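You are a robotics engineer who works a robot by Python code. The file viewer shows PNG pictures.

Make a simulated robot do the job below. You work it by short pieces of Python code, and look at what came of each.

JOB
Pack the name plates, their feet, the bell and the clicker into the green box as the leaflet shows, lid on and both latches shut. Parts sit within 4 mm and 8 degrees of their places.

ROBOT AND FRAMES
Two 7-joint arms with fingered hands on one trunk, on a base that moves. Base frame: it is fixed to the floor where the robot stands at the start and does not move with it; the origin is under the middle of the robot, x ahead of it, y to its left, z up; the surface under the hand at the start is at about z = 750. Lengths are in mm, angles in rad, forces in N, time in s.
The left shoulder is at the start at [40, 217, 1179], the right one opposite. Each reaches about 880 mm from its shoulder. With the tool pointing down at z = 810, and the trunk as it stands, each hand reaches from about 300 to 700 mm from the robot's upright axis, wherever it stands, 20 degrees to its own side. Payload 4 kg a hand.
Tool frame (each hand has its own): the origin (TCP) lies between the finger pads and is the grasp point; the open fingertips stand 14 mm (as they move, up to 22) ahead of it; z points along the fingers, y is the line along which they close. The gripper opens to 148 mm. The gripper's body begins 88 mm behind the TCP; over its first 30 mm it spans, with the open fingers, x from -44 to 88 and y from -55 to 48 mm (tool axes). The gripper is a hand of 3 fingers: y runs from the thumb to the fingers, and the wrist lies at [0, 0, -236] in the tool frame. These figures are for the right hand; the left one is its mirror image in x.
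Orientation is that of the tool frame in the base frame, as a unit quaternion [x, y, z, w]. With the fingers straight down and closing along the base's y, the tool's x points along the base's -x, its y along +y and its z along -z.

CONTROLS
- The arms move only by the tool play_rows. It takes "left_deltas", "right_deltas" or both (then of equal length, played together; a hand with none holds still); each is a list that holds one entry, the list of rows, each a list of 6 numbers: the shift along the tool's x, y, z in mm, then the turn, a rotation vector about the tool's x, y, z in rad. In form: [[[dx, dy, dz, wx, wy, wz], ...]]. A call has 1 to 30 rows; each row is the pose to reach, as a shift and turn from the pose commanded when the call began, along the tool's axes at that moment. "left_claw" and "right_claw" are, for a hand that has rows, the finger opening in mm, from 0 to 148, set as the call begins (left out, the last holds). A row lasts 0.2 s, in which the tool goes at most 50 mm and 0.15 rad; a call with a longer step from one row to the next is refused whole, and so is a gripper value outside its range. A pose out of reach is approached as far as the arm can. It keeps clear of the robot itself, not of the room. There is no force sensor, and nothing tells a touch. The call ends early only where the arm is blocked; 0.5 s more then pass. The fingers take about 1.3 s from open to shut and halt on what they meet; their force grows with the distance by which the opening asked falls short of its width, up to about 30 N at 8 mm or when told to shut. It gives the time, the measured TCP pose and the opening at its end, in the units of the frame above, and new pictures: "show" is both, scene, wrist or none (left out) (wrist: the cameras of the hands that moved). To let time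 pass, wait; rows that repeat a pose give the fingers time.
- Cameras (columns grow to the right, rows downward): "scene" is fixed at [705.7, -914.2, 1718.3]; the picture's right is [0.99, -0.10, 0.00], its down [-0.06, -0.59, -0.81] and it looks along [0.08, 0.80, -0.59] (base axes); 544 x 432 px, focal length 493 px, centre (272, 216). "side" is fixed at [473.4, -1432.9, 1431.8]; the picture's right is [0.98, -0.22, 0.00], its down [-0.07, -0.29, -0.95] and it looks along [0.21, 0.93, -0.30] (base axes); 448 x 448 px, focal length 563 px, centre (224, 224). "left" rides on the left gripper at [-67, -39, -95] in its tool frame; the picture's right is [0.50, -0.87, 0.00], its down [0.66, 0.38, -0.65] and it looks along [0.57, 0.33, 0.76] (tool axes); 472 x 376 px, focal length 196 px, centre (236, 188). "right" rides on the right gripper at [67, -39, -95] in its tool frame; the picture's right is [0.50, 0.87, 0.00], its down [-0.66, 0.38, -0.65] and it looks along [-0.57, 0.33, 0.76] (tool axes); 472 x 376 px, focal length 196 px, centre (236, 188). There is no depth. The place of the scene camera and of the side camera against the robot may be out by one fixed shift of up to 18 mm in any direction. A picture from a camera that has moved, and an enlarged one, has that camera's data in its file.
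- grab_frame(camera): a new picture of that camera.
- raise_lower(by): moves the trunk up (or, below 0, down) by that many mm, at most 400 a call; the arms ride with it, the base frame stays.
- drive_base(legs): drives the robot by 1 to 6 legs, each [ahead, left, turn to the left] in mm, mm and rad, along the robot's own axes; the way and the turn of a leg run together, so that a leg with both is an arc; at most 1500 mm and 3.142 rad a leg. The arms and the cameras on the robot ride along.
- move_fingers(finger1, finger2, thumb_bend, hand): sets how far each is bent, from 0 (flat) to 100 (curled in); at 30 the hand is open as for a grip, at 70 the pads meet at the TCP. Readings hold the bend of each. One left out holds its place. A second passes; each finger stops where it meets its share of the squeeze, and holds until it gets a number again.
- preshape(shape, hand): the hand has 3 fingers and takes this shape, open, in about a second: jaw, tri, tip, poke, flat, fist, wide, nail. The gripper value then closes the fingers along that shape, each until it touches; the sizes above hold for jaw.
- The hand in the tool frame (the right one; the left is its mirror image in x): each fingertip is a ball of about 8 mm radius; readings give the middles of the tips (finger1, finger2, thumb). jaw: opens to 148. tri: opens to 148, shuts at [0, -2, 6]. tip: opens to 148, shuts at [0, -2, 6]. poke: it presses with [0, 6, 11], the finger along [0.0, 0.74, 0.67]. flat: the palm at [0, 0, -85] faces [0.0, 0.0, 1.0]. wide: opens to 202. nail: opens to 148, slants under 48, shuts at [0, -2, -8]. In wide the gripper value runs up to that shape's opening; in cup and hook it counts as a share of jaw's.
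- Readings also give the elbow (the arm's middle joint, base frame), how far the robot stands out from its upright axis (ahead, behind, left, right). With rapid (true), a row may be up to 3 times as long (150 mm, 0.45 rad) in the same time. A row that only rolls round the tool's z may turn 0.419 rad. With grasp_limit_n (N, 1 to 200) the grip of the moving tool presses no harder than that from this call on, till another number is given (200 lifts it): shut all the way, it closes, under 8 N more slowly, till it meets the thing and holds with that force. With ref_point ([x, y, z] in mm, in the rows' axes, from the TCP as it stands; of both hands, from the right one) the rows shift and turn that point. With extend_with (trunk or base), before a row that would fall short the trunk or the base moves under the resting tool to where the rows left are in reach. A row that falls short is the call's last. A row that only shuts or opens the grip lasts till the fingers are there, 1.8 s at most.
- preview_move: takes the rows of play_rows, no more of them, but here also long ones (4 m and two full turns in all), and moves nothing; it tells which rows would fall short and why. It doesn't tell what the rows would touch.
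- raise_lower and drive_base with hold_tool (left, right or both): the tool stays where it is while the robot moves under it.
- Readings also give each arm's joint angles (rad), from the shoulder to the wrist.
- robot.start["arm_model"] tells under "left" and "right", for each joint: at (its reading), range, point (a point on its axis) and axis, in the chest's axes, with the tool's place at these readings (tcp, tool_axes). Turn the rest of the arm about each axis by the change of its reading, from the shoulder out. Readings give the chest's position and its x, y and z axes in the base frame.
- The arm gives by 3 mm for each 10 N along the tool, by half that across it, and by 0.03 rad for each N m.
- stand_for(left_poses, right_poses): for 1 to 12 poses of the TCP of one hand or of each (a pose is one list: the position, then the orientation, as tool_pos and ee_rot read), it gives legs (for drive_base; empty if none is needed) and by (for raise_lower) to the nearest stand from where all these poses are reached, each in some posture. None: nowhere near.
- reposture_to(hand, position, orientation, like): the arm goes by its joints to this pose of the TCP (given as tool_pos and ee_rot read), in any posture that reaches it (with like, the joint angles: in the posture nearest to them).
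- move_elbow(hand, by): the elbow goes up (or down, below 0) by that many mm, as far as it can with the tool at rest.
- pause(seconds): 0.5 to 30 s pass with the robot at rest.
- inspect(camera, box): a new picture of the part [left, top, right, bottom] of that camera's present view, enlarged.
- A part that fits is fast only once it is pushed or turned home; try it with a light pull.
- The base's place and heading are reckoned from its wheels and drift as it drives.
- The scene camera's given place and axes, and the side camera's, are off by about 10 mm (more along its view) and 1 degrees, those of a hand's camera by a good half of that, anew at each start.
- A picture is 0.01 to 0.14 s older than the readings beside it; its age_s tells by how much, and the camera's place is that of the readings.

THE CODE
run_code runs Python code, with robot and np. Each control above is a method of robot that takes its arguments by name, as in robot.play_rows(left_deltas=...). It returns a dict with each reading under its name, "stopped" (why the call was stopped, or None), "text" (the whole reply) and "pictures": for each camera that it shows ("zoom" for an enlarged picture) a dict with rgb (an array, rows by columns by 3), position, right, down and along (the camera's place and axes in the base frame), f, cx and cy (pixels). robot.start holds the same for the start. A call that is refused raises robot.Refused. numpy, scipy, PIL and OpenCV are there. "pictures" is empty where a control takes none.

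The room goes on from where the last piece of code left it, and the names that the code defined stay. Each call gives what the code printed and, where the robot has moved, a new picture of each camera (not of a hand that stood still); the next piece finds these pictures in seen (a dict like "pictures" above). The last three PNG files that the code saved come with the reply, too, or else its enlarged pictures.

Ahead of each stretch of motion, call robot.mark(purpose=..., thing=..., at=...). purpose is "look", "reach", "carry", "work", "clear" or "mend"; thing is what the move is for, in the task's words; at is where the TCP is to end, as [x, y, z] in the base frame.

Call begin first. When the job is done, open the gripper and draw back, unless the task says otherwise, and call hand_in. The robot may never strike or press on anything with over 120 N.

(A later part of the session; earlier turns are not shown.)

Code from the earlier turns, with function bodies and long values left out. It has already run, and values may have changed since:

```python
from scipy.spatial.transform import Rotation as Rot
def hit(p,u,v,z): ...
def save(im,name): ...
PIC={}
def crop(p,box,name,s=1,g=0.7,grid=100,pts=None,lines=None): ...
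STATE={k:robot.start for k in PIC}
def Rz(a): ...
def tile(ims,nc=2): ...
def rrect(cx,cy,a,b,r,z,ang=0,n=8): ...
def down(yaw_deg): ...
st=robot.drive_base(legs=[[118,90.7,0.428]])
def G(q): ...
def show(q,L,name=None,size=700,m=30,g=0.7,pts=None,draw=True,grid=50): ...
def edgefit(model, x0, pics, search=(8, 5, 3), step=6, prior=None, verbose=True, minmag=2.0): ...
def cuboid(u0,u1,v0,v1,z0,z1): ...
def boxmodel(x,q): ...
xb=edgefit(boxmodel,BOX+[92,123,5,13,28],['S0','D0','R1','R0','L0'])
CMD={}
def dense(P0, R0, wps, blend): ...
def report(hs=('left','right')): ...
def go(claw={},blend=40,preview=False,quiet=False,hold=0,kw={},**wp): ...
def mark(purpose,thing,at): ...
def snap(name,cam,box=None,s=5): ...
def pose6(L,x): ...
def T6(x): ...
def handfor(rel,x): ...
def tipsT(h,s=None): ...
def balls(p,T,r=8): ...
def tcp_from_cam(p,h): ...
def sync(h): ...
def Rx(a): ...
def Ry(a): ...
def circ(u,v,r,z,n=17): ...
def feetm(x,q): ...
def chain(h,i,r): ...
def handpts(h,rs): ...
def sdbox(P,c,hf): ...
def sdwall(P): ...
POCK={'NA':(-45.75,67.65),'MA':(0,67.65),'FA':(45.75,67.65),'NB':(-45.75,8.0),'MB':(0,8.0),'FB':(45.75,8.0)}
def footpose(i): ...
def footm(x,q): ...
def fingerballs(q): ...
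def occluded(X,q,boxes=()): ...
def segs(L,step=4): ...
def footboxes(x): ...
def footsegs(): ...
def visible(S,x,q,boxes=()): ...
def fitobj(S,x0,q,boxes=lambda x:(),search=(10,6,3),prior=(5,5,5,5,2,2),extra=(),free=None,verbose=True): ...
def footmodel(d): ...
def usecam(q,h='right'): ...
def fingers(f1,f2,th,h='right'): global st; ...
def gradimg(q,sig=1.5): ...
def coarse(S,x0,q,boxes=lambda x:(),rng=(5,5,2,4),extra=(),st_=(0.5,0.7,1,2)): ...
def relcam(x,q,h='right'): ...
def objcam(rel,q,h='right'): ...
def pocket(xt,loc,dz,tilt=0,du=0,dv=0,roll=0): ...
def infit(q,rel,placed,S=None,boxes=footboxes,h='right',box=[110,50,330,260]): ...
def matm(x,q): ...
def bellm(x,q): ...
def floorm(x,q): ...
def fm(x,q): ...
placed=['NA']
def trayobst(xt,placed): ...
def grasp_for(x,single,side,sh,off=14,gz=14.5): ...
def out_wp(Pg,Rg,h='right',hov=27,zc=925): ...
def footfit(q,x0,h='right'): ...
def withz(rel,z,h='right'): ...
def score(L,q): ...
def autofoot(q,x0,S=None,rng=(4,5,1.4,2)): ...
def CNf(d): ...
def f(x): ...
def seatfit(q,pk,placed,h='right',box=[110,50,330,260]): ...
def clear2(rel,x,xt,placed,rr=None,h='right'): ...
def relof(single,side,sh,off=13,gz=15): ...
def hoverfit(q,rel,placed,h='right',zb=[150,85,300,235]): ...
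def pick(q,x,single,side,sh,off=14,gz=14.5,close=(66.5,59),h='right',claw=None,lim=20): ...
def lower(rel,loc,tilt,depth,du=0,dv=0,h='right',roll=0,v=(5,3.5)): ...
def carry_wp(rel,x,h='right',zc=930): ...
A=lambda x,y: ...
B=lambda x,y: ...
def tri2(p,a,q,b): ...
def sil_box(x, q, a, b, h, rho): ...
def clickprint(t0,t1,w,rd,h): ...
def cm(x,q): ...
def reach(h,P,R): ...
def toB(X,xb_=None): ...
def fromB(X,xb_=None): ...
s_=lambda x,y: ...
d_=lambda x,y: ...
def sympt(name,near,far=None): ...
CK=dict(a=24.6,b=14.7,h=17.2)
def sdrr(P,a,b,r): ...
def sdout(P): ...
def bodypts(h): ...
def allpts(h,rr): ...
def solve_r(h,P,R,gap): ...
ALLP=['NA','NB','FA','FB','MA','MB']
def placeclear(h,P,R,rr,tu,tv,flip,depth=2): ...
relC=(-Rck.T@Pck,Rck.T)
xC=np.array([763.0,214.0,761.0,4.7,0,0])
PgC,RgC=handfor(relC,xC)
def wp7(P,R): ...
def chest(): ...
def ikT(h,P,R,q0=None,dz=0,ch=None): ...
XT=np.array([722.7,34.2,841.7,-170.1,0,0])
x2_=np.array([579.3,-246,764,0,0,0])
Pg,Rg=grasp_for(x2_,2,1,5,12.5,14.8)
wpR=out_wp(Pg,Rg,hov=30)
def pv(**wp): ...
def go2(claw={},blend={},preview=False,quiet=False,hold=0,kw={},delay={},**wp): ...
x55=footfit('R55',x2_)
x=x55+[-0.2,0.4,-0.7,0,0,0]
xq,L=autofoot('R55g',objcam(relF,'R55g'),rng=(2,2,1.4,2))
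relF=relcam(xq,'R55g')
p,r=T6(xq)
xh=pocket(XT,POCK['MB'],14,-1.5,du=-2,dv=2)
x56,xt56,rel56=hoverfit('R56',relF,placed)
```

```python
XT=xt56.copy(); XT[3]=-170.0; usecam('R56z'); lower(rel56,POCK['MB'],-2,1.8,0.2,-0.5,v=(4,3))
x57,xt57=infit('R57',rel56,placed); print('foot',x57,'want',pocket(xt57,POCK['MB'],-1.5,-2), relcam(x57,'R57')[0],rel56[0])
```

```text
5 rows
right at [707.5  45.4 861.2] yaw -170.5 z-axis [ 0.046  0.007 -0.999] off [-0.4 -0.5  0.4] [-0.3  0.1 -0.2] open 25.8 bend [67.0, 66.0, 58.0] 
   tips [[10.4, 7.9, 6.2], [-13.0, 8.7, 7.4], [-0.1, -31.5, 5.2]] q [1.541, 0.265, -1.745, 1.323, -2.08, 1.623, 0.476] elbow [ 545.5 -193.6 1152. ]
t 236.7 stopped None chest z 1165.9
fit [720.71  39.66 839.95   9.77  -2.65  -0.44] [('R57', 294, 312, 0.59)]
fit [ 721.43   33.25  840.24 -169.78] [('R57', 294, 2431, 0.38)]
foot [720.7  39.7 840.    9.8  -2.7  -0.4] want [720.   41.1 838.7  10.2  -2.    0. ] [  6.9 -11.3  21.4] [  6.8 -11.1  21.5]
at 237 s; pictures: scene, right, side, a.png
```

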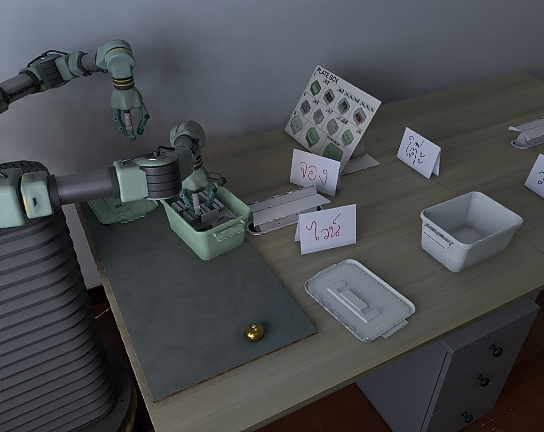

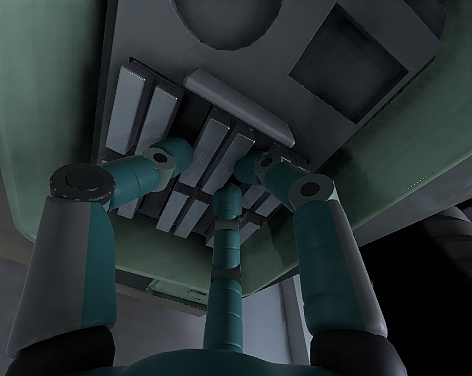

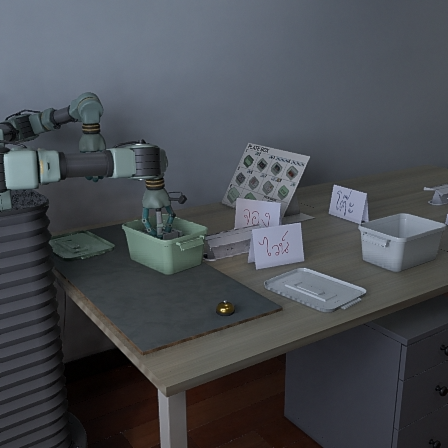

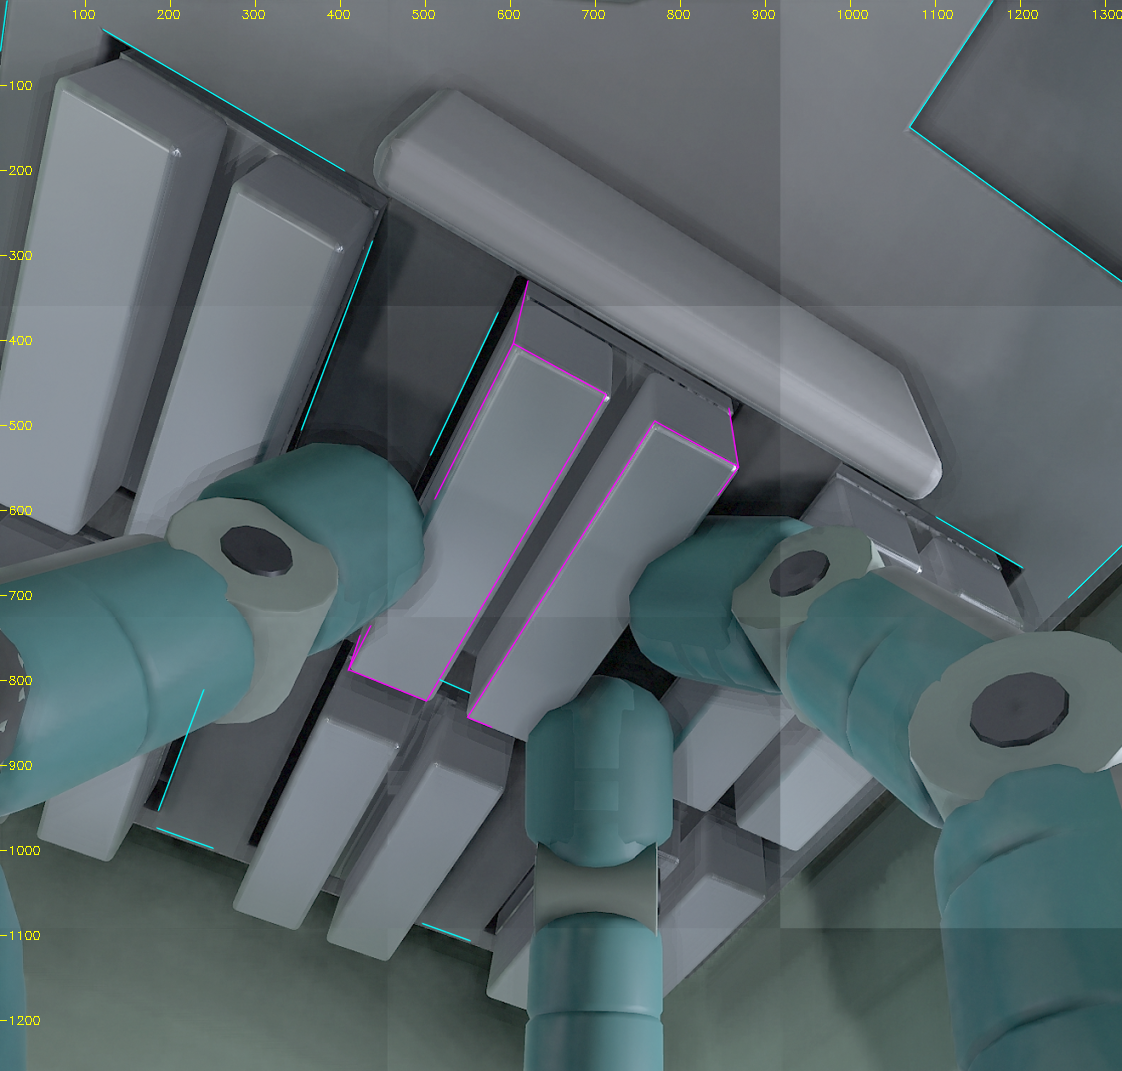

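```python
P,R=CMD['right']; go(right=[(P+[-0.3,0.9,-1.0],R,3)],quiet=True)
mark('clear','foot',CMD['right'][0]); XT=xt57.copy()
fingers(63.7,63.7,54.6)
x58,xt58=seatfit('R58','MB',placed); placed.append('MB')
```

```text
bend [65.0, 64.0, 56.0] r [17.2 18.3 35.8] z [7.1, 7.3, 7.0] open 33.1 t 239.0
fit [ 722.62   33.34  842.42 -169.86] [('R58', 302, 2466, 0.21)]
fit [721.02  41.29 838.47   8.93  -1.1   -0.18] [('R58', 311, 331, 0.47)]
foot minus place [-0.2  0.1  0.7 -1.2 -1.1 -0.2]
at 239 s; pictures: scene, right, side, a.png
```

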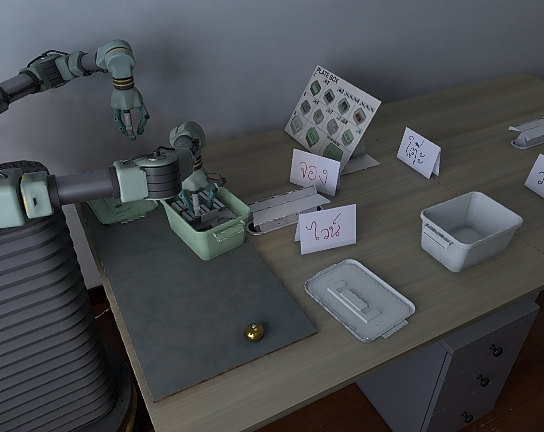

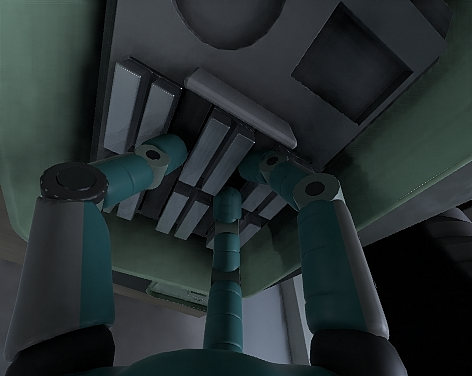

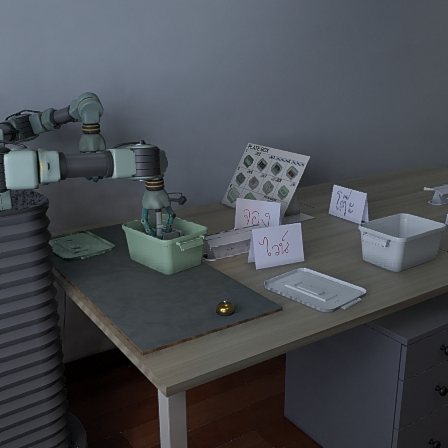

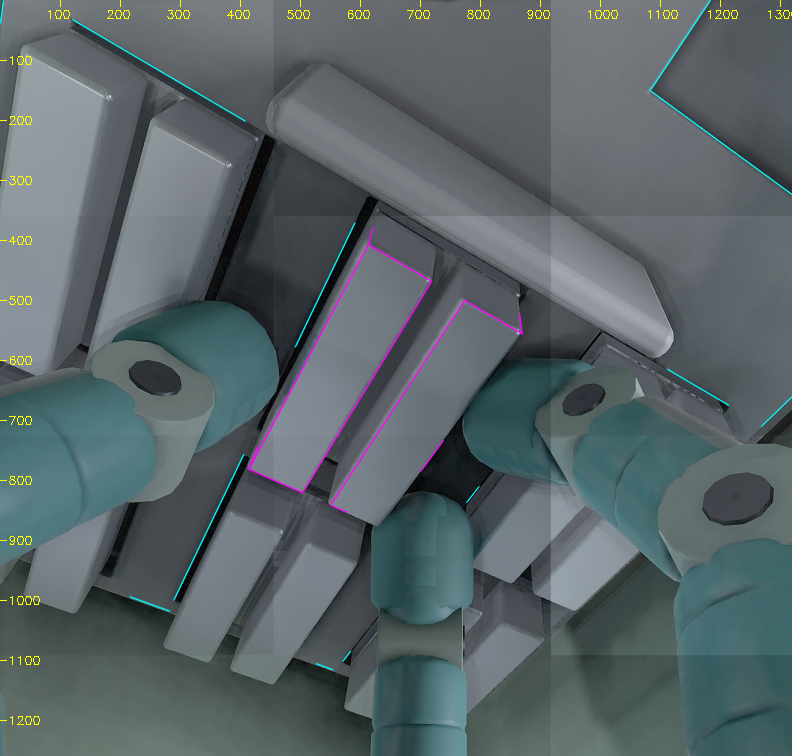

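```python
XT=np.array([722.5,33.8,841.7,-170.0,0,0])
def cl_out(h,P,R,rr,xb_=None):
    Pn,Rd=allpts(h,rr); return (sdout(toB(Pn@R.T+P,xb_))-Rd).min()
def cl_click(P,R,rr,x):
    Pn,Rd,_=handpts('left',rr); p,r=T6(x); return (sdbox((Pn@R.T+P-p)@r,[0,0,8.6],[24.6,14.7,8.6])-Rd).min()
for ro in(29,31):
  print('open r',ro)
  for dz in(0,8,17,30,50,70,90,110):
    print(dz,[round(cl_out('left',PgC+[du,dv,dz],RgC,[ro]*3),1) for du,dv in[(0,0),(2,3),(4,8),(6,15),(8,22),(10,30),(0,30)]],round(cl_click(PgC+[2,3,dz],RgC,[ro]*3,xC),1))
BPK=(31.9,-67.5)
def cl_in(h,P,R,rr,extra=()):
    Pn,Rd=allpts(h,rr); X=(Pn@R.T+P-XT[:3])@Rz(np.radians(XT[3]+180))
    o={'wall':(sdwall(X)-Rd).min(),'tray':(X[:,2]-Rd).min(),'handle':(sdbox(X,[0,-28.3,13],[29.4,2.5,13])-Rd).min(),'feet':min((sdbox(X,[*POCK[k],4.7],[13.8,24.6,9.3])-Rd).min() for k in ALLP)}
    for n,c,hf in extra: o[n]=(sdbox(X,c,hf)-Rd).min()
    return {k:round(float(v),1) for k,v in o.items()}
pb=pocket(XT,BPK,-3)
for yaw in(140,145,150):
    for t in(0,2,4):
        Rt=Rot.from_rotvec(np.radians(t)*np.array([np.cos(np.radians(235)),np.sin(np.radians(235)),0])).as_matrix(); R=Rt@down(yaw)
        print(yaw,t,R[:,2].round(2),cl_in('right',pb[:3]+Rt@[0,0,19.5],R,[34]*3,[('clicker',[-39.1,-67.65,1.6],[24.6,14.7,8.6])]))
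```

```text
open r 29
0 [np.float64(2.0), np.float64(4.3), np.float64(7.7), np.float64(12.0), np.float64(16.9), np.float64(23.4), np.float64(17.2)] -0.4
8 [np.float64(-0.3), np.float64(2.1), np.float64(5.3), np.float64(9.3), np.float64(14.1), np.float64(20.3), np.float64(14.1)] 1.2
17 [np.float64(-2.2), np.float64(-0.0), np.float64(2.6), np.float64(6.6), np.float64(11.3), np.float64(17.8), np.float64(10.9)] 8.0
30 [np.float64(-5.8), np.float64(-3.6), np.float64(-0.8), np.float64(2.7), np.float64(7.8), np.float64(14.5), np.float64(10.3)] 17.5
50 [np.float64(-7.5), np.float64(-4.9), np.float64(-1.7), np.float64(1.3), np.float64(6.5), np.float64(13.6), np.float64(9.3)] 35.7
70 [np.float64(-4.6), np.float64(-2.1), np.float64(0.6), np.float64(5.2), np.float64(11.2), np.float64(18.6), np.float64(14.6)] 55.0
90 [np.float64(0.0), np.float64(2.6), np.float64(5.8), np.float64(10.4), np.float64(16.1), np.float64(23.3), np.float64(19.6)] 74.6
110 [np.float64(9.5), np.float64(11.6), np.float64(15.4), np.float64(20.8), np.float64(26.2), np.float64(32.8), np.float64(30.8)] 94.4
open r 31
0 [np.float64(1.8), np.float64(4.1), np.float64(7.4), np.float64(11.3), np.float64(16.1), np.float64(22.5), np.float64(16.4)] 1.4
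8 [np.float64(-0.6), np.float64(1.8), np.float64(4.9), np.float64(8.6), np.float64(13.2), np.float64(19.3), np.float64(13.2)] 2.8
17 [np.float64(-2.6), np.float64(-0.5), np.float64(2.1), np.float64(5.9), np.float64(10.3), np.float64(16.8), np.float64(9.8)] 9.1
30 [np.float64(-6.4), np.float64(-4.1), np.float64(-1.4), np.float64(2.0), np.float64(6.8), np.float64(13.4), np.float64(9.3)] 18.5
50 [np.float64(-8.4), np.float64(-5.8), np.float64(-2.3), np.float64(0.7), np.float64(5.5), np.float64(12.5), np.float64(8.2)] 36.2
70 [np.float64(-5.5), np.float64(-3.0), np.float64(-0.2), np.float64(3.9), np.float64(9.9), np.float64(17.2), np.float64(13.2)] 55.3
90 [np.float64(-1.3), np.float64(1.2), np.float64(4.7), np.float64(9.2), np.float64(14.7), np.float64(21.7), np.float64(18.1)] 74.8
110 [np.float64(8.3), np.float64(10.5), np.float64(14.3), np.float64(19.7), np.float64(25.1), np.float64(31.6), np.float64(29.6)] 94.5
140 0 [ 0.  0. -1.] {'wall': -0.3, 'tray': 2.2, 'handle': 6.6, 'feet': 3.6, 'clicker': 1.4}
140 2 [ 0. -0. -1.] {'wall': 1.3, 'tray': 1.5, 'handle': 6.2, 'feet': 2.6, 'clicker': 0.5}
140 4 [ 0.1 -0.  -1. ] {'wall': 2.7, 'tray': 0.8, 'handle': 5.8, 'feet': 1.7, 'clicker': -0.5}
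145 0 [ 0.  0. -1.] {'wall': 2.3, 'tray': 2.2, 'handle': 3.6, 'feet': 2.7, 'clicker': 1.9}
145 2 [ 0. -0. -1.] {'wall': 4.1, 'tray': 1.6, 'handle': 3.2, 'feet': 1.7, 'clicker': 1.1}
145 4 [ 0.1 -0.  -1. ] {'wall': 5.7, 'tray': 1.0, 'handle': 2.7, 'feet': 0.7, 'clicker': 0.2}
150 0 [ 0.  0. -1.] {'wall': 3.2, 'tray': 2.2, 'handle': 0.5, 'feet': 2.1, 'clicker': 2.7}
150 2 [ 0. -0. -1.] {'wall': 5.2, 'tray': 1.5, 'handle': 0.1, 'feet': 1.1, 'clicker': 1.9}
150 4 [ 0.1 -0.  -1. ] {'wall': 7.4, 'tray': 0.8, 'handle': -0.3, 'feet': -0.0, 'clicker': 1.2}
at 239 s; pictures: none, as the robot has not moved
```

```python
xB=np.array([675.5,-384,762.5,0,0,0]); Rbell=down(145); Pbell=xB[:3]+[0,0,19.5]
wpR=out_wp(Pbell,Rbell,hov=38); wpL=[(PgC+[-28,45,125],RgC,20)]
mark('reach','bell',Pbell)
_=go2(right=wpR,left=wpL,blend={'right':[6,26,50,20]},delay={'left':4})
def after_drive():
    for h in('left','right'): sync(h)
    report(); print(st['robot x, y, heading'],'chest',chest()[0])
mark('reach','clicker',PgC)
st=robot.drive_base(legs=[[0,0,-0.125]],hold_tool='both'); after_drive()
```

```text
16 rows
right at [ 672.8 -387.   823.1] yaw 144.7 z-axis [ 0.002 -0.001 -1.   ] off [-2.7 -3.   3.1] [-0.1 -0.1 -0.3] open 36.6 bend [63.0, 63.0, 54.0] 
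   tips [[17.8, 11.1, 5.7], [-18.4, 10.4, 6.0], [0.1, -36.8, 5.5]] q [1.459, 1.049, -1.754, 1.283, -1.997, 1.527, 0.466] elbow [ 404.7 -433.6 1140. ]
left at [742.  258.6 903.3] yaw -175.0 z-axis [-0.08  -0.073 -0.994] off [-1.  -1.1 -0.1] [ 0.3 -0.   0.3] open 24.3 bend [64.0, 64.0, 63.0] 
   tips [[-17.0, 9.9, 6.0], [16.6, 10.3, 6.2], [-0.3, -19.5, 5.9]] q [1.436, 0.321, -1.339, 0.951, -2.377, 2.061, -0.047] elbow [ 504.2  396.8 1124. ]
t 243.7 stopped None chest z 1167.3
left at [742.  258.  903.6] yaw -175.0 z-axis [-0.083 -0.072 -0.994] off [ 0.2 -0.5 -0.5] [0.1 0.  0. ] open 24.3 bend [64.0, 64.0, 63.0] 
   tips [[-17.0, 9.9, 6.0], [16.6, 10.3, 6.2], [-0.3, -19.5, 5.9]] q [1.417, 0.536, -1.297, 1.157, -2.389, 2.114, 0.035] elbow [ 517.6  421.1 1113. ]
right at [ 672.3 -387.   823.2] yaw 144.5 z-axis [-0.001 -0.002 -1.   ] off [-0.  -0.2  1. ] [-0.   0.  -0.1] open 36.6 bend [63.0, 63.0, 54.0] 
   tips [[17.8, 11.1, 5.7], [-18.4, 10.4, 6.0], [0.1, -36.8, 5.5]] q [1.52, 0.843, -1.822, 1.157, -1.937, 1.534, 0.41] elbow [ 395.9 -418.7 1134.2]
t 245.6 stopped None chest z 1155.6
[95.9, 108.3, 0.31] chest [ 134.2   67.9 1155.6]
at 246 s; pictures: scene, right, left, side
```

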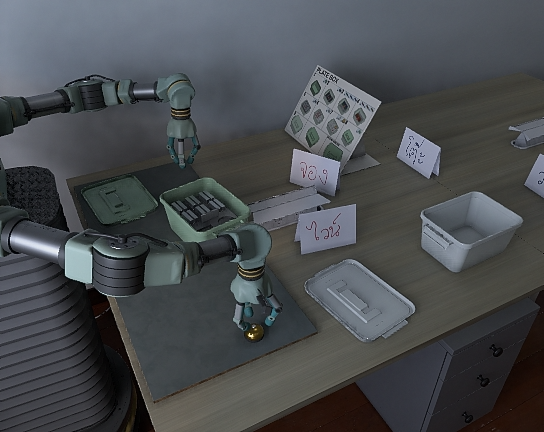

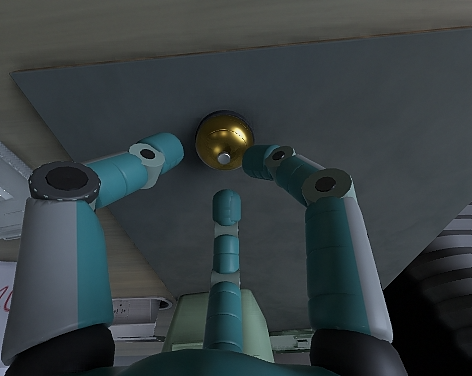

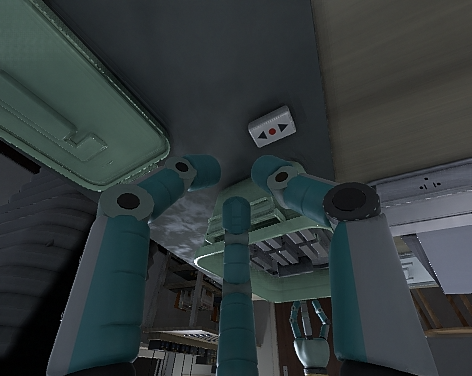

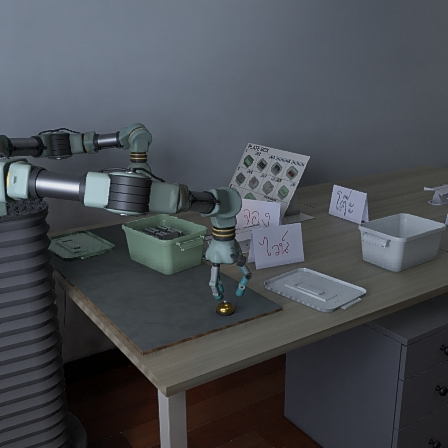

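```python
snap('R59','right',[170,85,285,200],6); snap('L59','left',[170,80,350,320],6); snap('S59','scene',[155,170,255,245],6)
def bell6(x,q,rb=24.6,hb=7.8,rk=4.7,hk=32.3):
    p,r=T6(x); c=r.T@(G(q)['position']-p); a=np.arctan2(c[1],c[0]); w=np.arccos(min(1,rb/np.hypot(*c[:2]))); t=a+np.linspace(-w,w,15)
    return pose6([np.stack([rb*np.cos(t),rb*np.sin(t),0*t],1),circ(0,0,rk,hk,17)],x)
def fitbell(q,x0,free=(0,1,2),search=(30,16,8,4)):
    x0=np.array(x0,float)
    def full(y): z=x0.copy(); z[list(free)]=y; return z
    return full(edgefit(lambda y,k:bell6(full(y),k),x0[list(free)],[q],search=search,step=5))
k=hit(G('R59'),(224-170)*6,(158.5-85)*6,762.5+32.3); print(k)
xB=fitbell('R59',[k[0],k[1],762.5,0,0,0],search=(12,8,4))
def clickm(x,q): return sil_box(x,q,CK['a'],CK['b'],CK['h'],2)+pose6(clickprint(8.8,19.05,6.03,4.24,CK['h']),x)
CS_=segs(clickprint(8.8,19.05,6.03,4.24,CK['h']),2.5)
xC2=coarse(CS_,xC,'L59',rng=(7,7,2,4)); xC2=np.r_[edgefit(lambda y,q:clickm(np.r_[y,0,0],q),xC2[:4],['L59'],search=(6,4,3)),0,0]
def latchlines(s): return [np.array([[-40,s*142,850.8],[40,s*142,850.8]]),np.array([[-44,s*135.9,869.3],[44,s*135.9,869.3]]),rrect(0,0,92.6,122.9,26,872),rrect(0,0,86.4,116.7,20,883.7)]
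save(tile([show('R59',bell6(xB,'R59'),None,520,60),show('L59',clickm(xC2,'L59'),None,520,50)]),'a.png')
crop(G('L59'),[0,0,1080,1440],'b.png',0.75,0.6,100,None,[fromB(l) for l in latchlines(1)])
crop(G('S59'),[0,0,600,450],'c.png',2,0.6)
```

```text
[ 673.8 -386.4  794.8]
fit [ 674.   -385.54  762.13] [('R59', 103, 115, 0.48)]
fit [764.03 214.28 762.61   4.71] [('L59', 191, 191, 0.5)]
at 246 s; pictures: a.png, b.png, c.png
```

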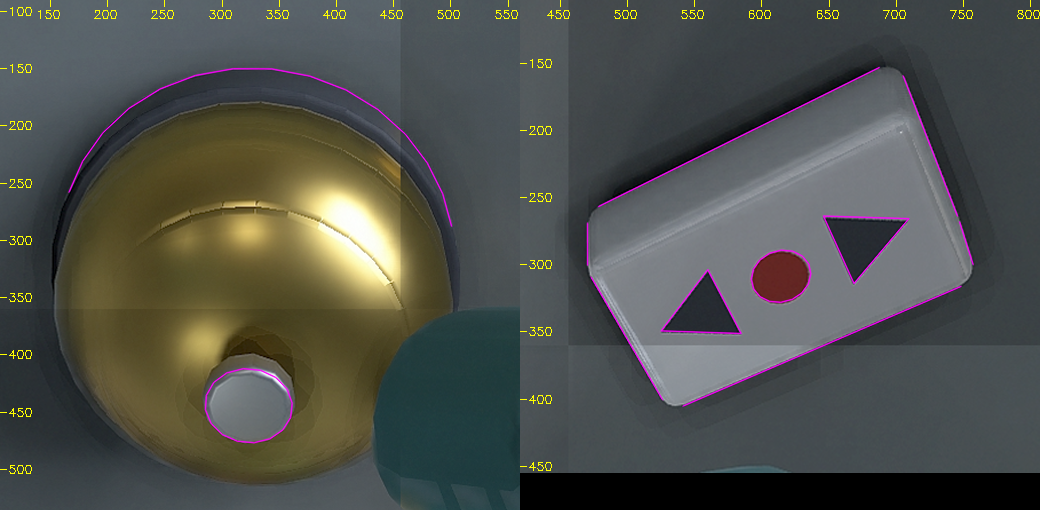

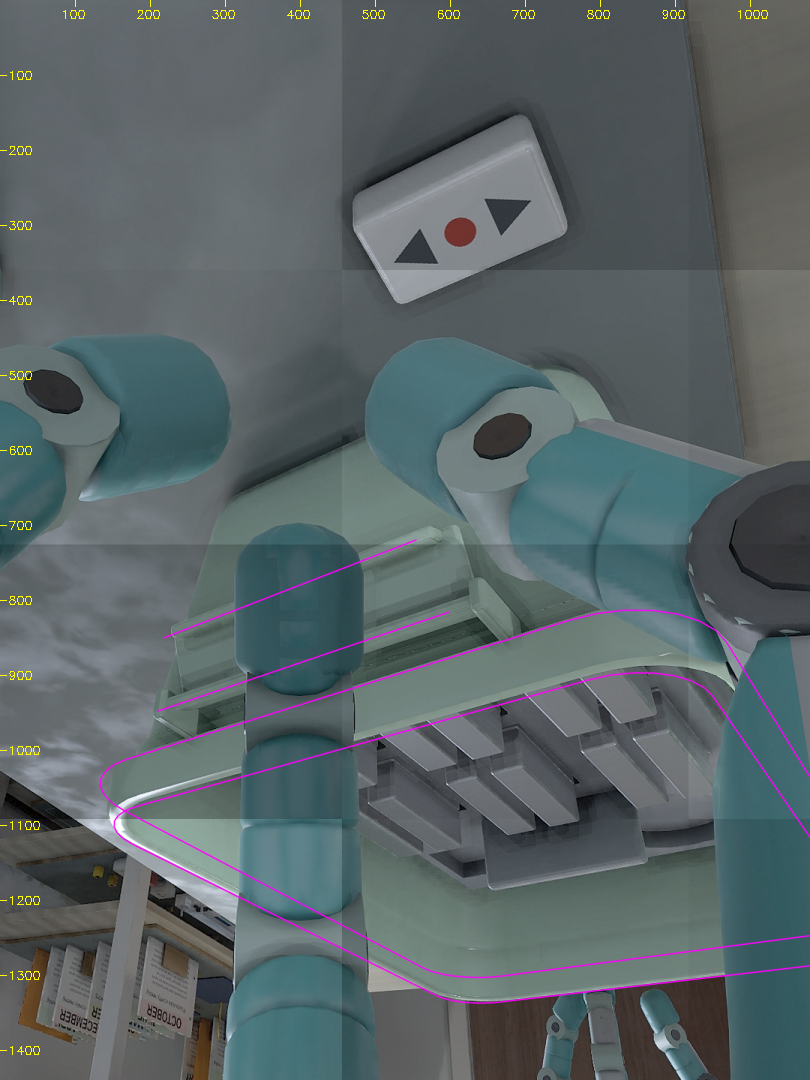

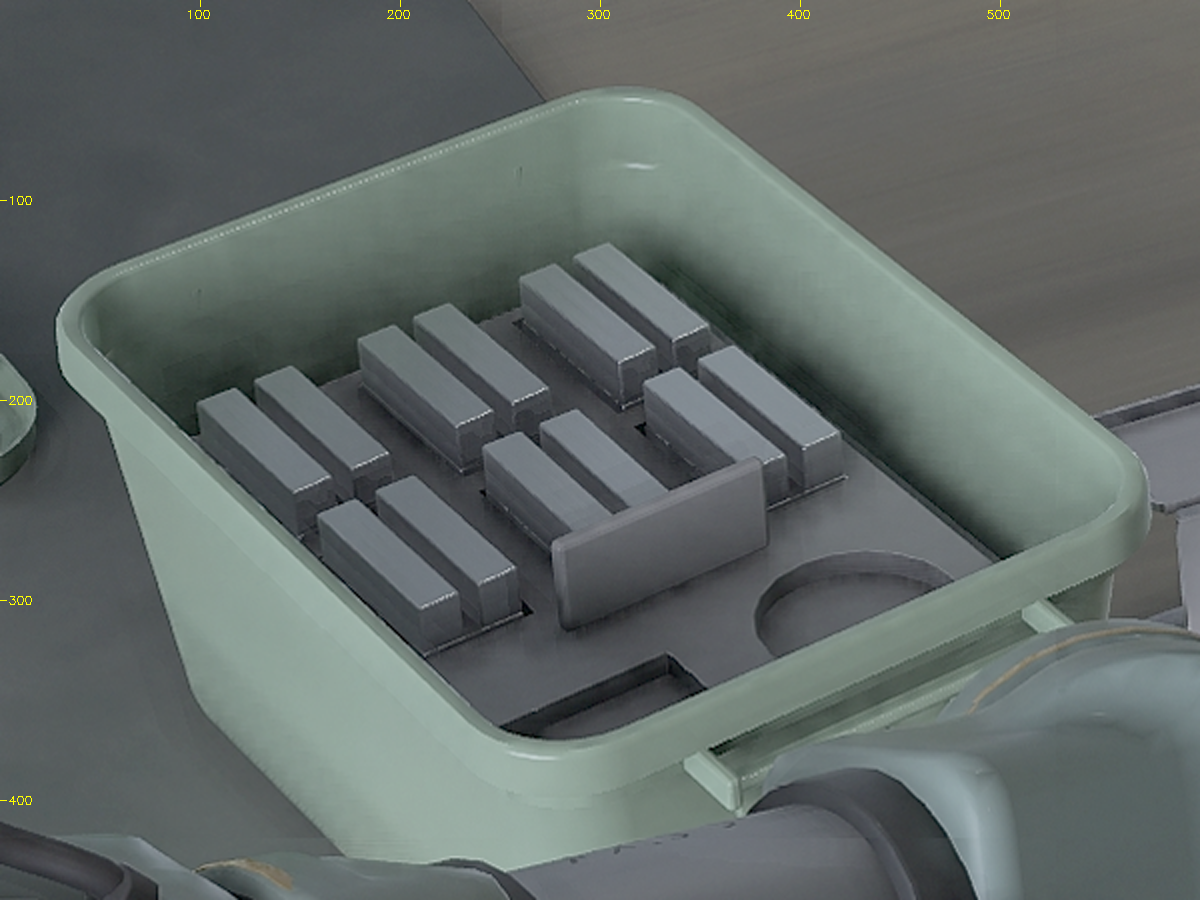

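```python
def boxvis(x,q):
    L=boxmodel(np.r_[x[0],x[1],x[3],x[2],xb[4:]],q); return L
def fitbox(q,x0,search=(20,12,6,4),free=(0,1,2,3)):
    x=np.array(x0,float)
    for i,sr in enumerate(search):
        L=boxvis(x,q); keep=[k for k,l in enumerate(L) if not occluded(np.asarray(l,float),q).any()]
        loc=[toB(np.asarray(L[k],float)-[0,0,x[3]],x) for k in keep]
        def full(y): z=x.copy(); z[list(free)]=y; return z
        m=lambda y,k:[fromB(l,full(y))+[0,0,full(y)[3]] for l in loc]
        x=full(edgefit(m,x[list(free)],[q],search=(sr,),verbose=i==len(search)-1))
    return x,m(x[list(free)],q)
xbL,L=fitbox('L59',[726,37,9.9,883.7])
crop(G('L59'),[0,600,1080,1440],'b.png',1,0.6,100,None,L+[(fromB(l,xbL)+[0,0,xbL[3]-883.7],(255,255,0)) for l in latchlines(1)[:2]])
xC=np.array([763.9,214.0,762.0,4.7,0,0]); PgC,RgC=handfor(relC,xC); print(toB(xC[:3],xbL))
for ro in(33,):
  for dz in(0,8,13,17,30,50,70,90,110):
    print(dz,[(float(round(cl_out('left',PgC+[du,dv,dz],RgC,[ro]*3,xbL),1)),float(round(cl_click(PgC+[du,dv,dz],RgC,[ro]*3,xC),1))) for du,dv in[(0,0),(2,3),(4,5),(6,10),(8,18),(10,28)]])
```

```text
fit [725.65  36.53  10.11 882.76] [('L59', 91, 97, 0.67)]
[ 68.8 168.  762. ]
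0 [(-0.8, 5.1), (1.5, 3.1), (3.8, 1.3), (7.0, -3.5), (11.3, -10.6), (18.6, -10.6)]
8 [(-3.2, 5.2), (-0.7, 4.4), (1.6, 2.8), (4.7, -0.9), (8.5, -2.6), (15.3, -2.6)]
13 [(-4.6, 6.7), (-2.2, 7.3), (0.1, 6.0), (3.1, 3.4), (6.8, 2.4), (13.5, 2.4)]
17 [(-5.2, 8.8), (-3.2, 10.3), (-1.1, 9.2), (1.7, 7.1), (5.8, 6.4), (12.7, 6.4)]
30 [(-9.0, 18.2), (-7.0, 19.6), (-4.7, 21.0), (-1.9, 19.8), (2.0, 19.4), (9.3, 19.4)]
50 [(-10.0, 36.0), (-7.5, 36.8), (-5.4, 37.7), (-2.6, 38.8), (1.2, 39.4), (8.8, 39.4)]
70 [(-8.3, 55.1), (-5.8, 55.6), (-3.5, 56.3), (-0.6, 57.1), (4.4, 58.1), (13.1, 59.4)]
90 [(-3.1, 74.6), (-0.8, 75.0), (1.4, 75.5), (4.7, 76.1), (10.0, 76.9), (17.8, 78.6)]
110 [(7.7, 94.3), (9.9, 94.6), (11.3, 95.0), (15.1, 95.5), (21.3, 96.2), (29.3, 97.5)]
at 246 s; pictures: b.png
```

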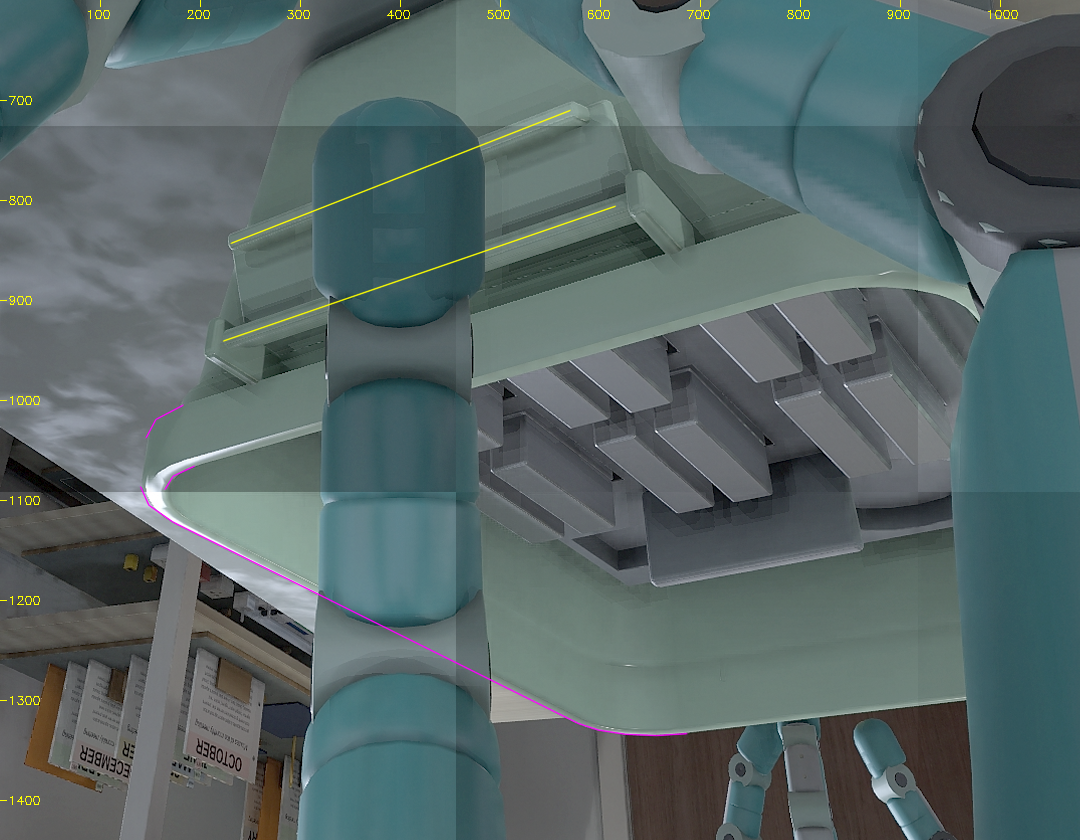

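```python
def fitbox(q,x0,search=(20,12,6,4),free=(0,1,2,3),more=[]):
    x=np.array(x0,float)
    for i,sr in enumerate(search):
        S=segs(boxvis(x,q),5); S=S[~(occluded(S[:,0],q)|occluded(S[:,1],q))]
        loc=[toB(l-[0,0,x[3]],x) for l in S]+more
        def full(y): z=x.copy(); z[list(free)]=y; return z
        m=lambda y,k:[fromB(l,full(y))+[0,0,full(y)[3]] for l in loc]
        x=full(edgefit(m,x[list(free)],[q],search=(sr,),verbose=i==len(search)-1))
    return x,m(x[list(free)],q)
snap('L59w','left',[170,140,380,320],6)
xbL,L=fitbox('L59w',xbL)
br=cuboid(45,49.5,116,137.5,863,872)+cuboid(-49.5,-45,116,137.5,863,872)
crop(G('L59w'),[0,200,1260,1080],'b.png',1.1,0.6,100,None,L+[(fromB(l,xbL)+[0,0,xbL[3]-883.7],(255,255,0)) for l in latchlines(1)[:2]+br])
print(toB(xC[:3],xbL))
```

```text
fit [724.76  35.62   9.75 882.47] [('L59w', 176, 180, 0.25)]
[ 68.8 169.2 762. ]
at 246 s; pictures: b.png
```

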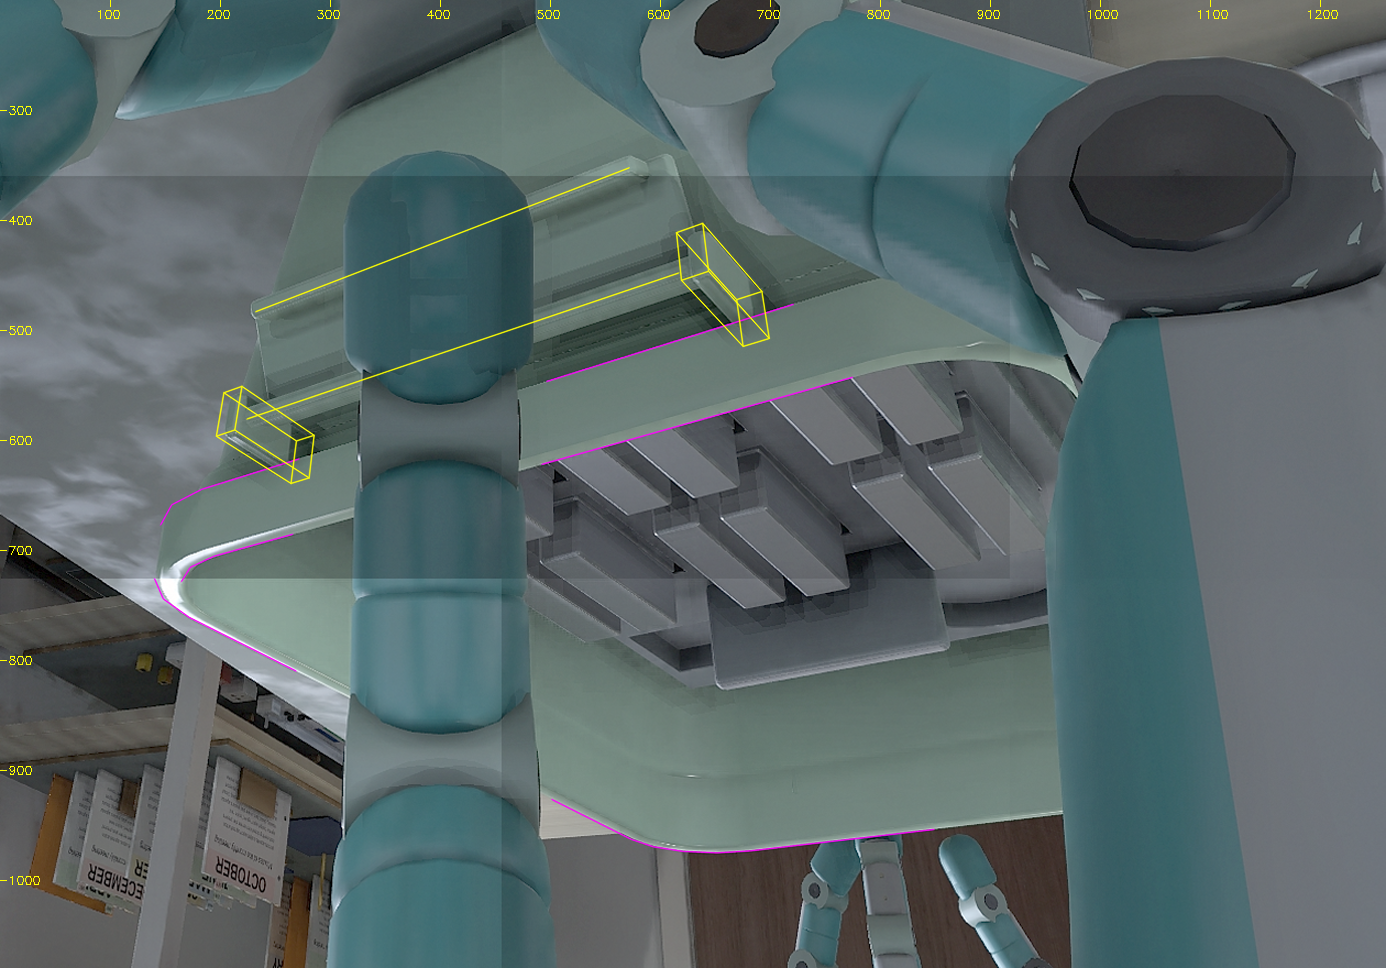

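```python
def gC(x0,y0,tu,tv,dz):
    R=Ry(tu)@Rx(tv)@down(180); Rc_=Rz(np.radians(xC[3])); return xC[:3]+Rc_@[x0,y0,17.6+dz],Rc_@R
usecam('L59w','left')
wpL=[(*gC(16,30,6,-7,75),22),(*gC(16,18,7,-8,26),14),(*gC(13,5,7,-8,13),6),(*gC(11,1.5,5,-5,0),5)]
Pd,Qd,_=dense(*CMD['left'],wpL,[25,8,3]); Rd_=Qd.as_matrix()
for i in range(0,len(Pd),12): print(Pd[i],'box %.1f clicker %.1f'%(cl_out('left',Pd[i],Rd_[i],[32.5]*3,xbL),cl_click(Pd[i],Rd_[i],[32.5]*3,xC)))
P,R=wpL[-1][:2]; print(solve_r('left',Rz(-np.radians(xC[3]))@(P-xC[:3]),Rz(-np.radians(xC[3]))@R,8))
usecam('R59'); PbG=xB[:3]+[0,0,19.5]; wpR=[(PbG+[0,0,20],Rbell,10),(PbG,Rbell,8)]
_=go2(left=wpL,right=wpR,blend={'left':[25,8,3],'right':6},preview=True)
```

```text
[741.7 258.7 904.2] box 51.8 clicker 112.1
[748.8 256.  894.3] box 43.3 clicker 101.5
[756.  253.3 884.4] box 35.0 clicker 91.0
[763.1 250.6 874.5] box 26.8 clicker 80.9
[769.5 247.9 864.3] box 20.0 clicker 71.2
[774.1 245.1 853.4] box 16.1 clicker 61.1
[776.5 242.8 844.4] box 13.3 clicker 52.9
[777.7 240.4 835. ] box 10.4 clicker 44.2
[778.  238.  825.2] box 7.0 clicker 35.3
[778.2 235.6 815.4] box 4.9 clicker 27.1
[778.1 232.3 806.1] box 4.0 clicker 18.6
[777.9 230.4 803.1] box 4.3 clicker 15.6
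[777.6 228.  800.4] box 3.7 clicker 12.9
[777.2 225.3 797.8] box 3.4 clicker 10.7
[776.8 222.7 795.2] box 3.0 clicker 8.9
[776.4 220.3 792.4] box 2.7 clicker 7.5
[776.1 219.3 790. ] box 2.8 clicker 5.9
[775.8 218.6 787.4] box 2.7 clicker 4.4
[775.4 217.9 784.8] box 2.8 clicker 3.6
[775.1 217.1 782.2] box 2.6 clicker 3.5
[774.7 216.4 779.6] box 2.3 clicker 4.1
(array([25. , 27.2, 22. ]), array([[ -2.1,  22.5,  10.9],
       [ -2.9, -22.5,  14.9],
       [ 32.4,   1. ,   9.7]]))
every row is in reach
left fingertips at the last pose, as now bent (base frame): [[625.0, 495.0, 773.0], [640.0, 465.0, 776.0], [659.0, 493.0, 772.0]]
right fingertips at the last pose, as now bent (base frame): [[754.0, -126.0, 776.0], [763.0, -92.0, 776.0], [805.0, -120.0, 776.0]]
at 246 s; pictures: scene, side
```

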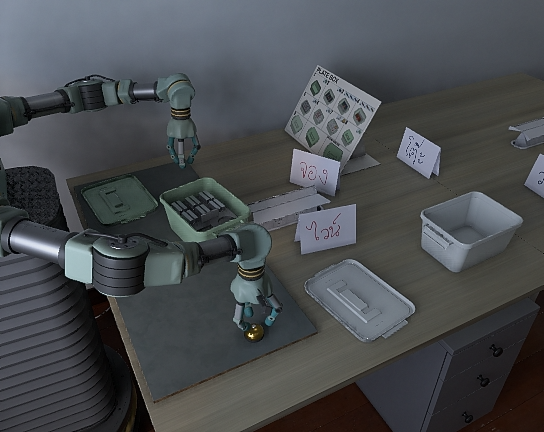

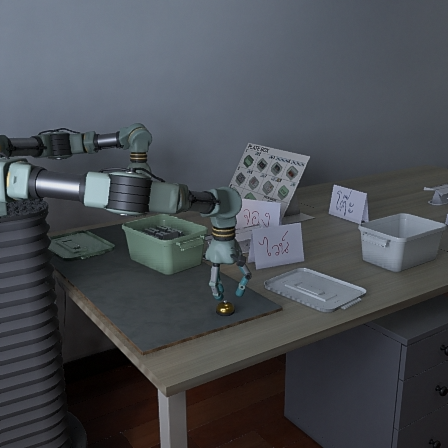

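```python
mark('reach','clicker',wpL[-1][0])
_=go2(left=wpL[:2],right=wpR,blend={'left':[25],'right':6},claw={'left':49,'right':62},kw=dict(grasp_limit_n=14))
snap('L60','left',[150,60,380,320],6); snap('R60','right',[150,85,300,235],6)
xC2=coarse(CS_,xC,'L60',rng=(6,6,3,2)); S=visible(segs(clickm(np.zeros(6),'L60')[-3:],2.5),xC2,'L60')
def fitclick(q,x0,free=(0,1,2,3),search=(6,4,3)):
    x=np.array(x0,float)
    for i,sr in enumerate(search):
        p,r=T6(x); S=segs(clickm(x,q),3); S=S[~(occluded(S[:,0],q)|occluded(S[:,1],q))]; loc=(S-p)@r
        def full(y): z=x.copy(); z[list(free)]=y; return z
        x=full(edgefit(lambda y,k:pose6(loc,full(y)),x[list(free)],[q],search=(sr,),step=5,verbose=i==len(search)-1))
    return x,pose6(loc,x)
xC2,L=fitclick('L60',xC2)
xB2=fitbell('R60',xB,search=(14,8,4))
def hublines(q):
    h=PIC[q]['cam']; P,R=tcp_from_cam(PIC[q],h); rs=[np.hypot(*t[:2]) for t in STATE[q][h+'_fingertips']]; r=np.mean(rs)
    return balls(G(q),np.array([chain(h,i,r)[0] for i in range(3)])@R.T+P)
save(tile([show('R60',bell6(xB2,'R60')+hublines('R60'),None,700,40),show('L60',L+hublines('L60'),None,700,40)]),'a.png')
print('bell in hand',relcam(xB2,'R60')[0])
```

```text
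8 rows
left at [779.5 233.  806.2] yaw -175.4 z-axis [-0.114 -0.15  -0.982] off [ 1.2 -0.2  0.6] [-0.1  0.3 -0.1] open 49.6 bend [57.0, 57.0, 57.0] 
   tips [[-27.7, 15.8, 5.4], [27.3, 15.9, 5.9], [0.0, -31.8, 5.7]] q [1.302, 0.318, -1.262, 0.665, -2.323, 1.881, -0.138] elbow [ 533.2  344.8 1071.9]
right at [ 674.  -384.5  781.2] yaw 145.0 z-axis [ 0.001 -0.002 -1.   ] off [-0.   1.1 -0.4] [-0.1 -0.   0. ] open 62.9 bend [53.0, 53.0, 53.0] 
   tips [[34.4, 20.2, 5.7], [-33.9, 18.2, 6.7], [0.1, -39.6, 5.3]] q [1.433, 0.81, -1.803, 1.093, -1.925, 1.457, 0.407] elbow [ 406.2 -409.5 1114.4]
t 248.5 stopped None chest z 1155.6
fit [762.81 213.48 761.67   4.52] [('L60', 242, 242, 0.75)]
fit [ 675.22 -384.38  761.77] [('R60', 138, 144, 0.58)]
bell in hand [-0.  -0.3 19.4]
at 249 s; pictures: scene, right, left, side, a.png
```

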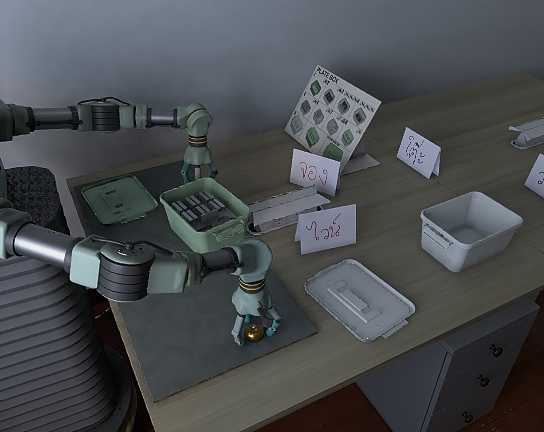

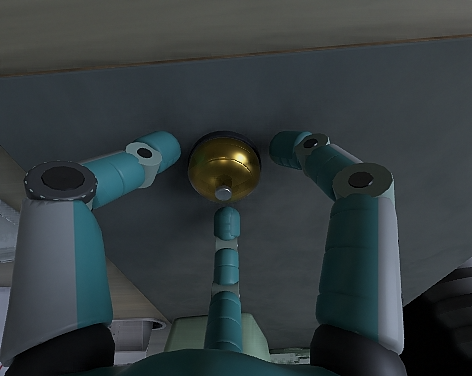

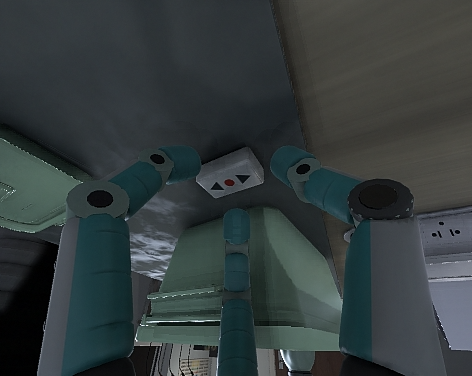

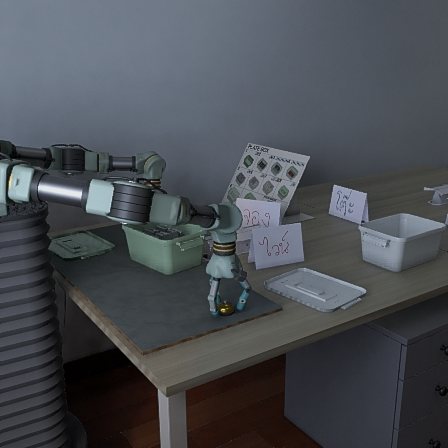

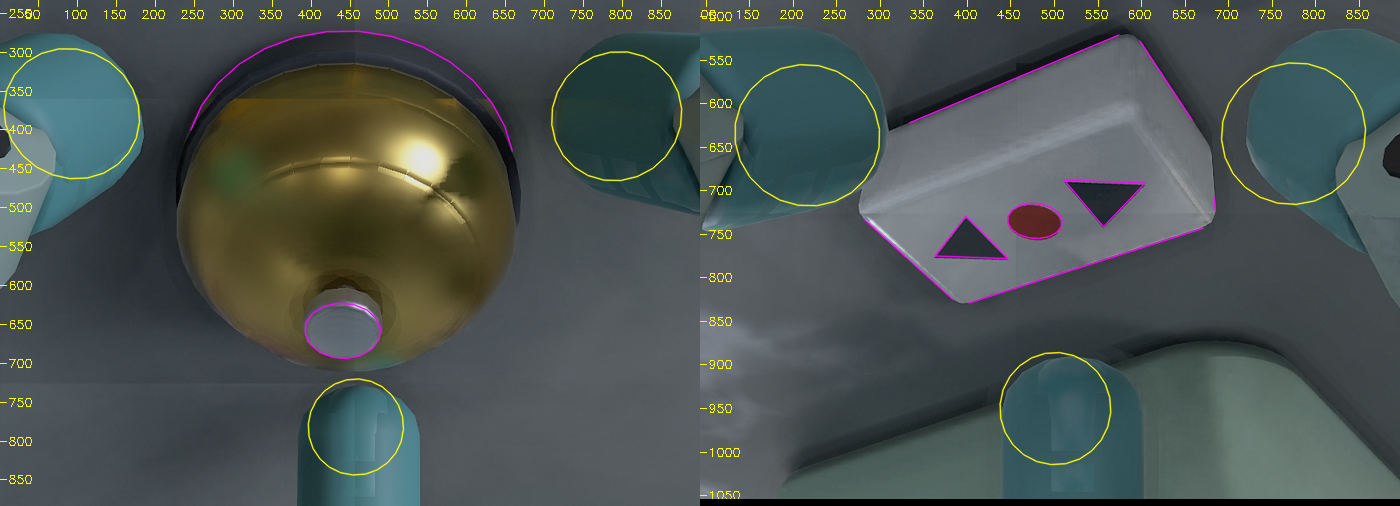

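```python
LOFF=np.array([1.0,-1.74,0.0])+np.array([-0.45,-0.25,0.45])*0.8   # true tips minus model, left tool frame
def usecamL(q):
    P,R=tcp_from_cam(PIC[q],'left'); CMD['left']=(P+R@LOFF,R)
xC=np.array([xC2[0],xC2[1],761.7,4.6,0,0]); usecamL('L60')
wpL=[(*gC(13,5,7,-8,12.5),6),(*gC(11.5,1.5,5,-5,0),5)]
_=go2(left=wpL,right=[(CMD['right'][0]+[0,0,0.01],CMD['right'][1],3)],blend={'left':[3]},claw={'right':41})
fingers(62.5,62.5,63.5,h='left')
snap('L61','left',[150,80,330,260],6); snap('R61','right',[150,85,300,235],6)
xC3=coarse(CS_,xC,'L61',rng=(6,6,2,4)); xC3,L=fitclick('L61',xC3,free=range(6)); relC=relcam(xC3,'L61','left'); print('clicker in hand',relC[0])
xB3=fitbell('R61',xB2,search=(14,8,4)); relB=relcam(xB3,'R61'); print('bell in hand',relB[0])
save(tile([show('R61',bell6(xB3,'R61'),None,700,70),show('L61',L,None,700,90)]),'a.png')
```

```text
8 rows
left at [774.3 217.3 778.6] yaw -175.2 z-axis [-0.078 -0.096 -0.992] off [ 0.2  1.4 -0.7] [-0.1 -0.1  0.2] open 49.6 bend [57.0, 57.0, 57.0] 
   tips [[-27.7, 15.8, 5.4], [27.3, 15.9, 5.9], [0.0, -31.8, 5.7]] q [1.251, 0.305, -1.272, 0.747, -2.37, 1.81, -0.01] elbow [ 524.9  343.4 1052. ]
right at [ 674.  -384.7  780.9] yaw 145.0 z-axis [ 0.001 -0.002 -1.   ] off [ 0.   0.8 -0.7] [-0.1 -0.   0. ] open 45.2 bend [60.0, 60.0, 58.0] 
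   tips [[23.7, 13.6, 4.7], [-24.0, 14.2, 4.3], [0.5, -30.1, 5.0]] q [1.433, 0.81, -1.803, 1.093, -1.925, 1.456, 0.407] elbow [ 406.2 -409.5 1114.4]
t 250.6 stopped None chest z 1155.6
bend [61.0, 61.0, 63.0] r [24.4 23.9 20.7] z [6.5, 6.4, 6.5] open 24.4 t 251.9
fit [764.97 214.97 762.56   5.61  -0.32   0.61] [('L61', 227, 236, 0.41)]
clicker in hand [-1.3  7.  18.2]
fit [ 675.23 -384.44  762.3 ] [('R61', 127, 144, 0.66)]
bell in hand [-0.2 -0.3 18.6]
at 252 s; pictures: scene, right, left, side, a.png
```

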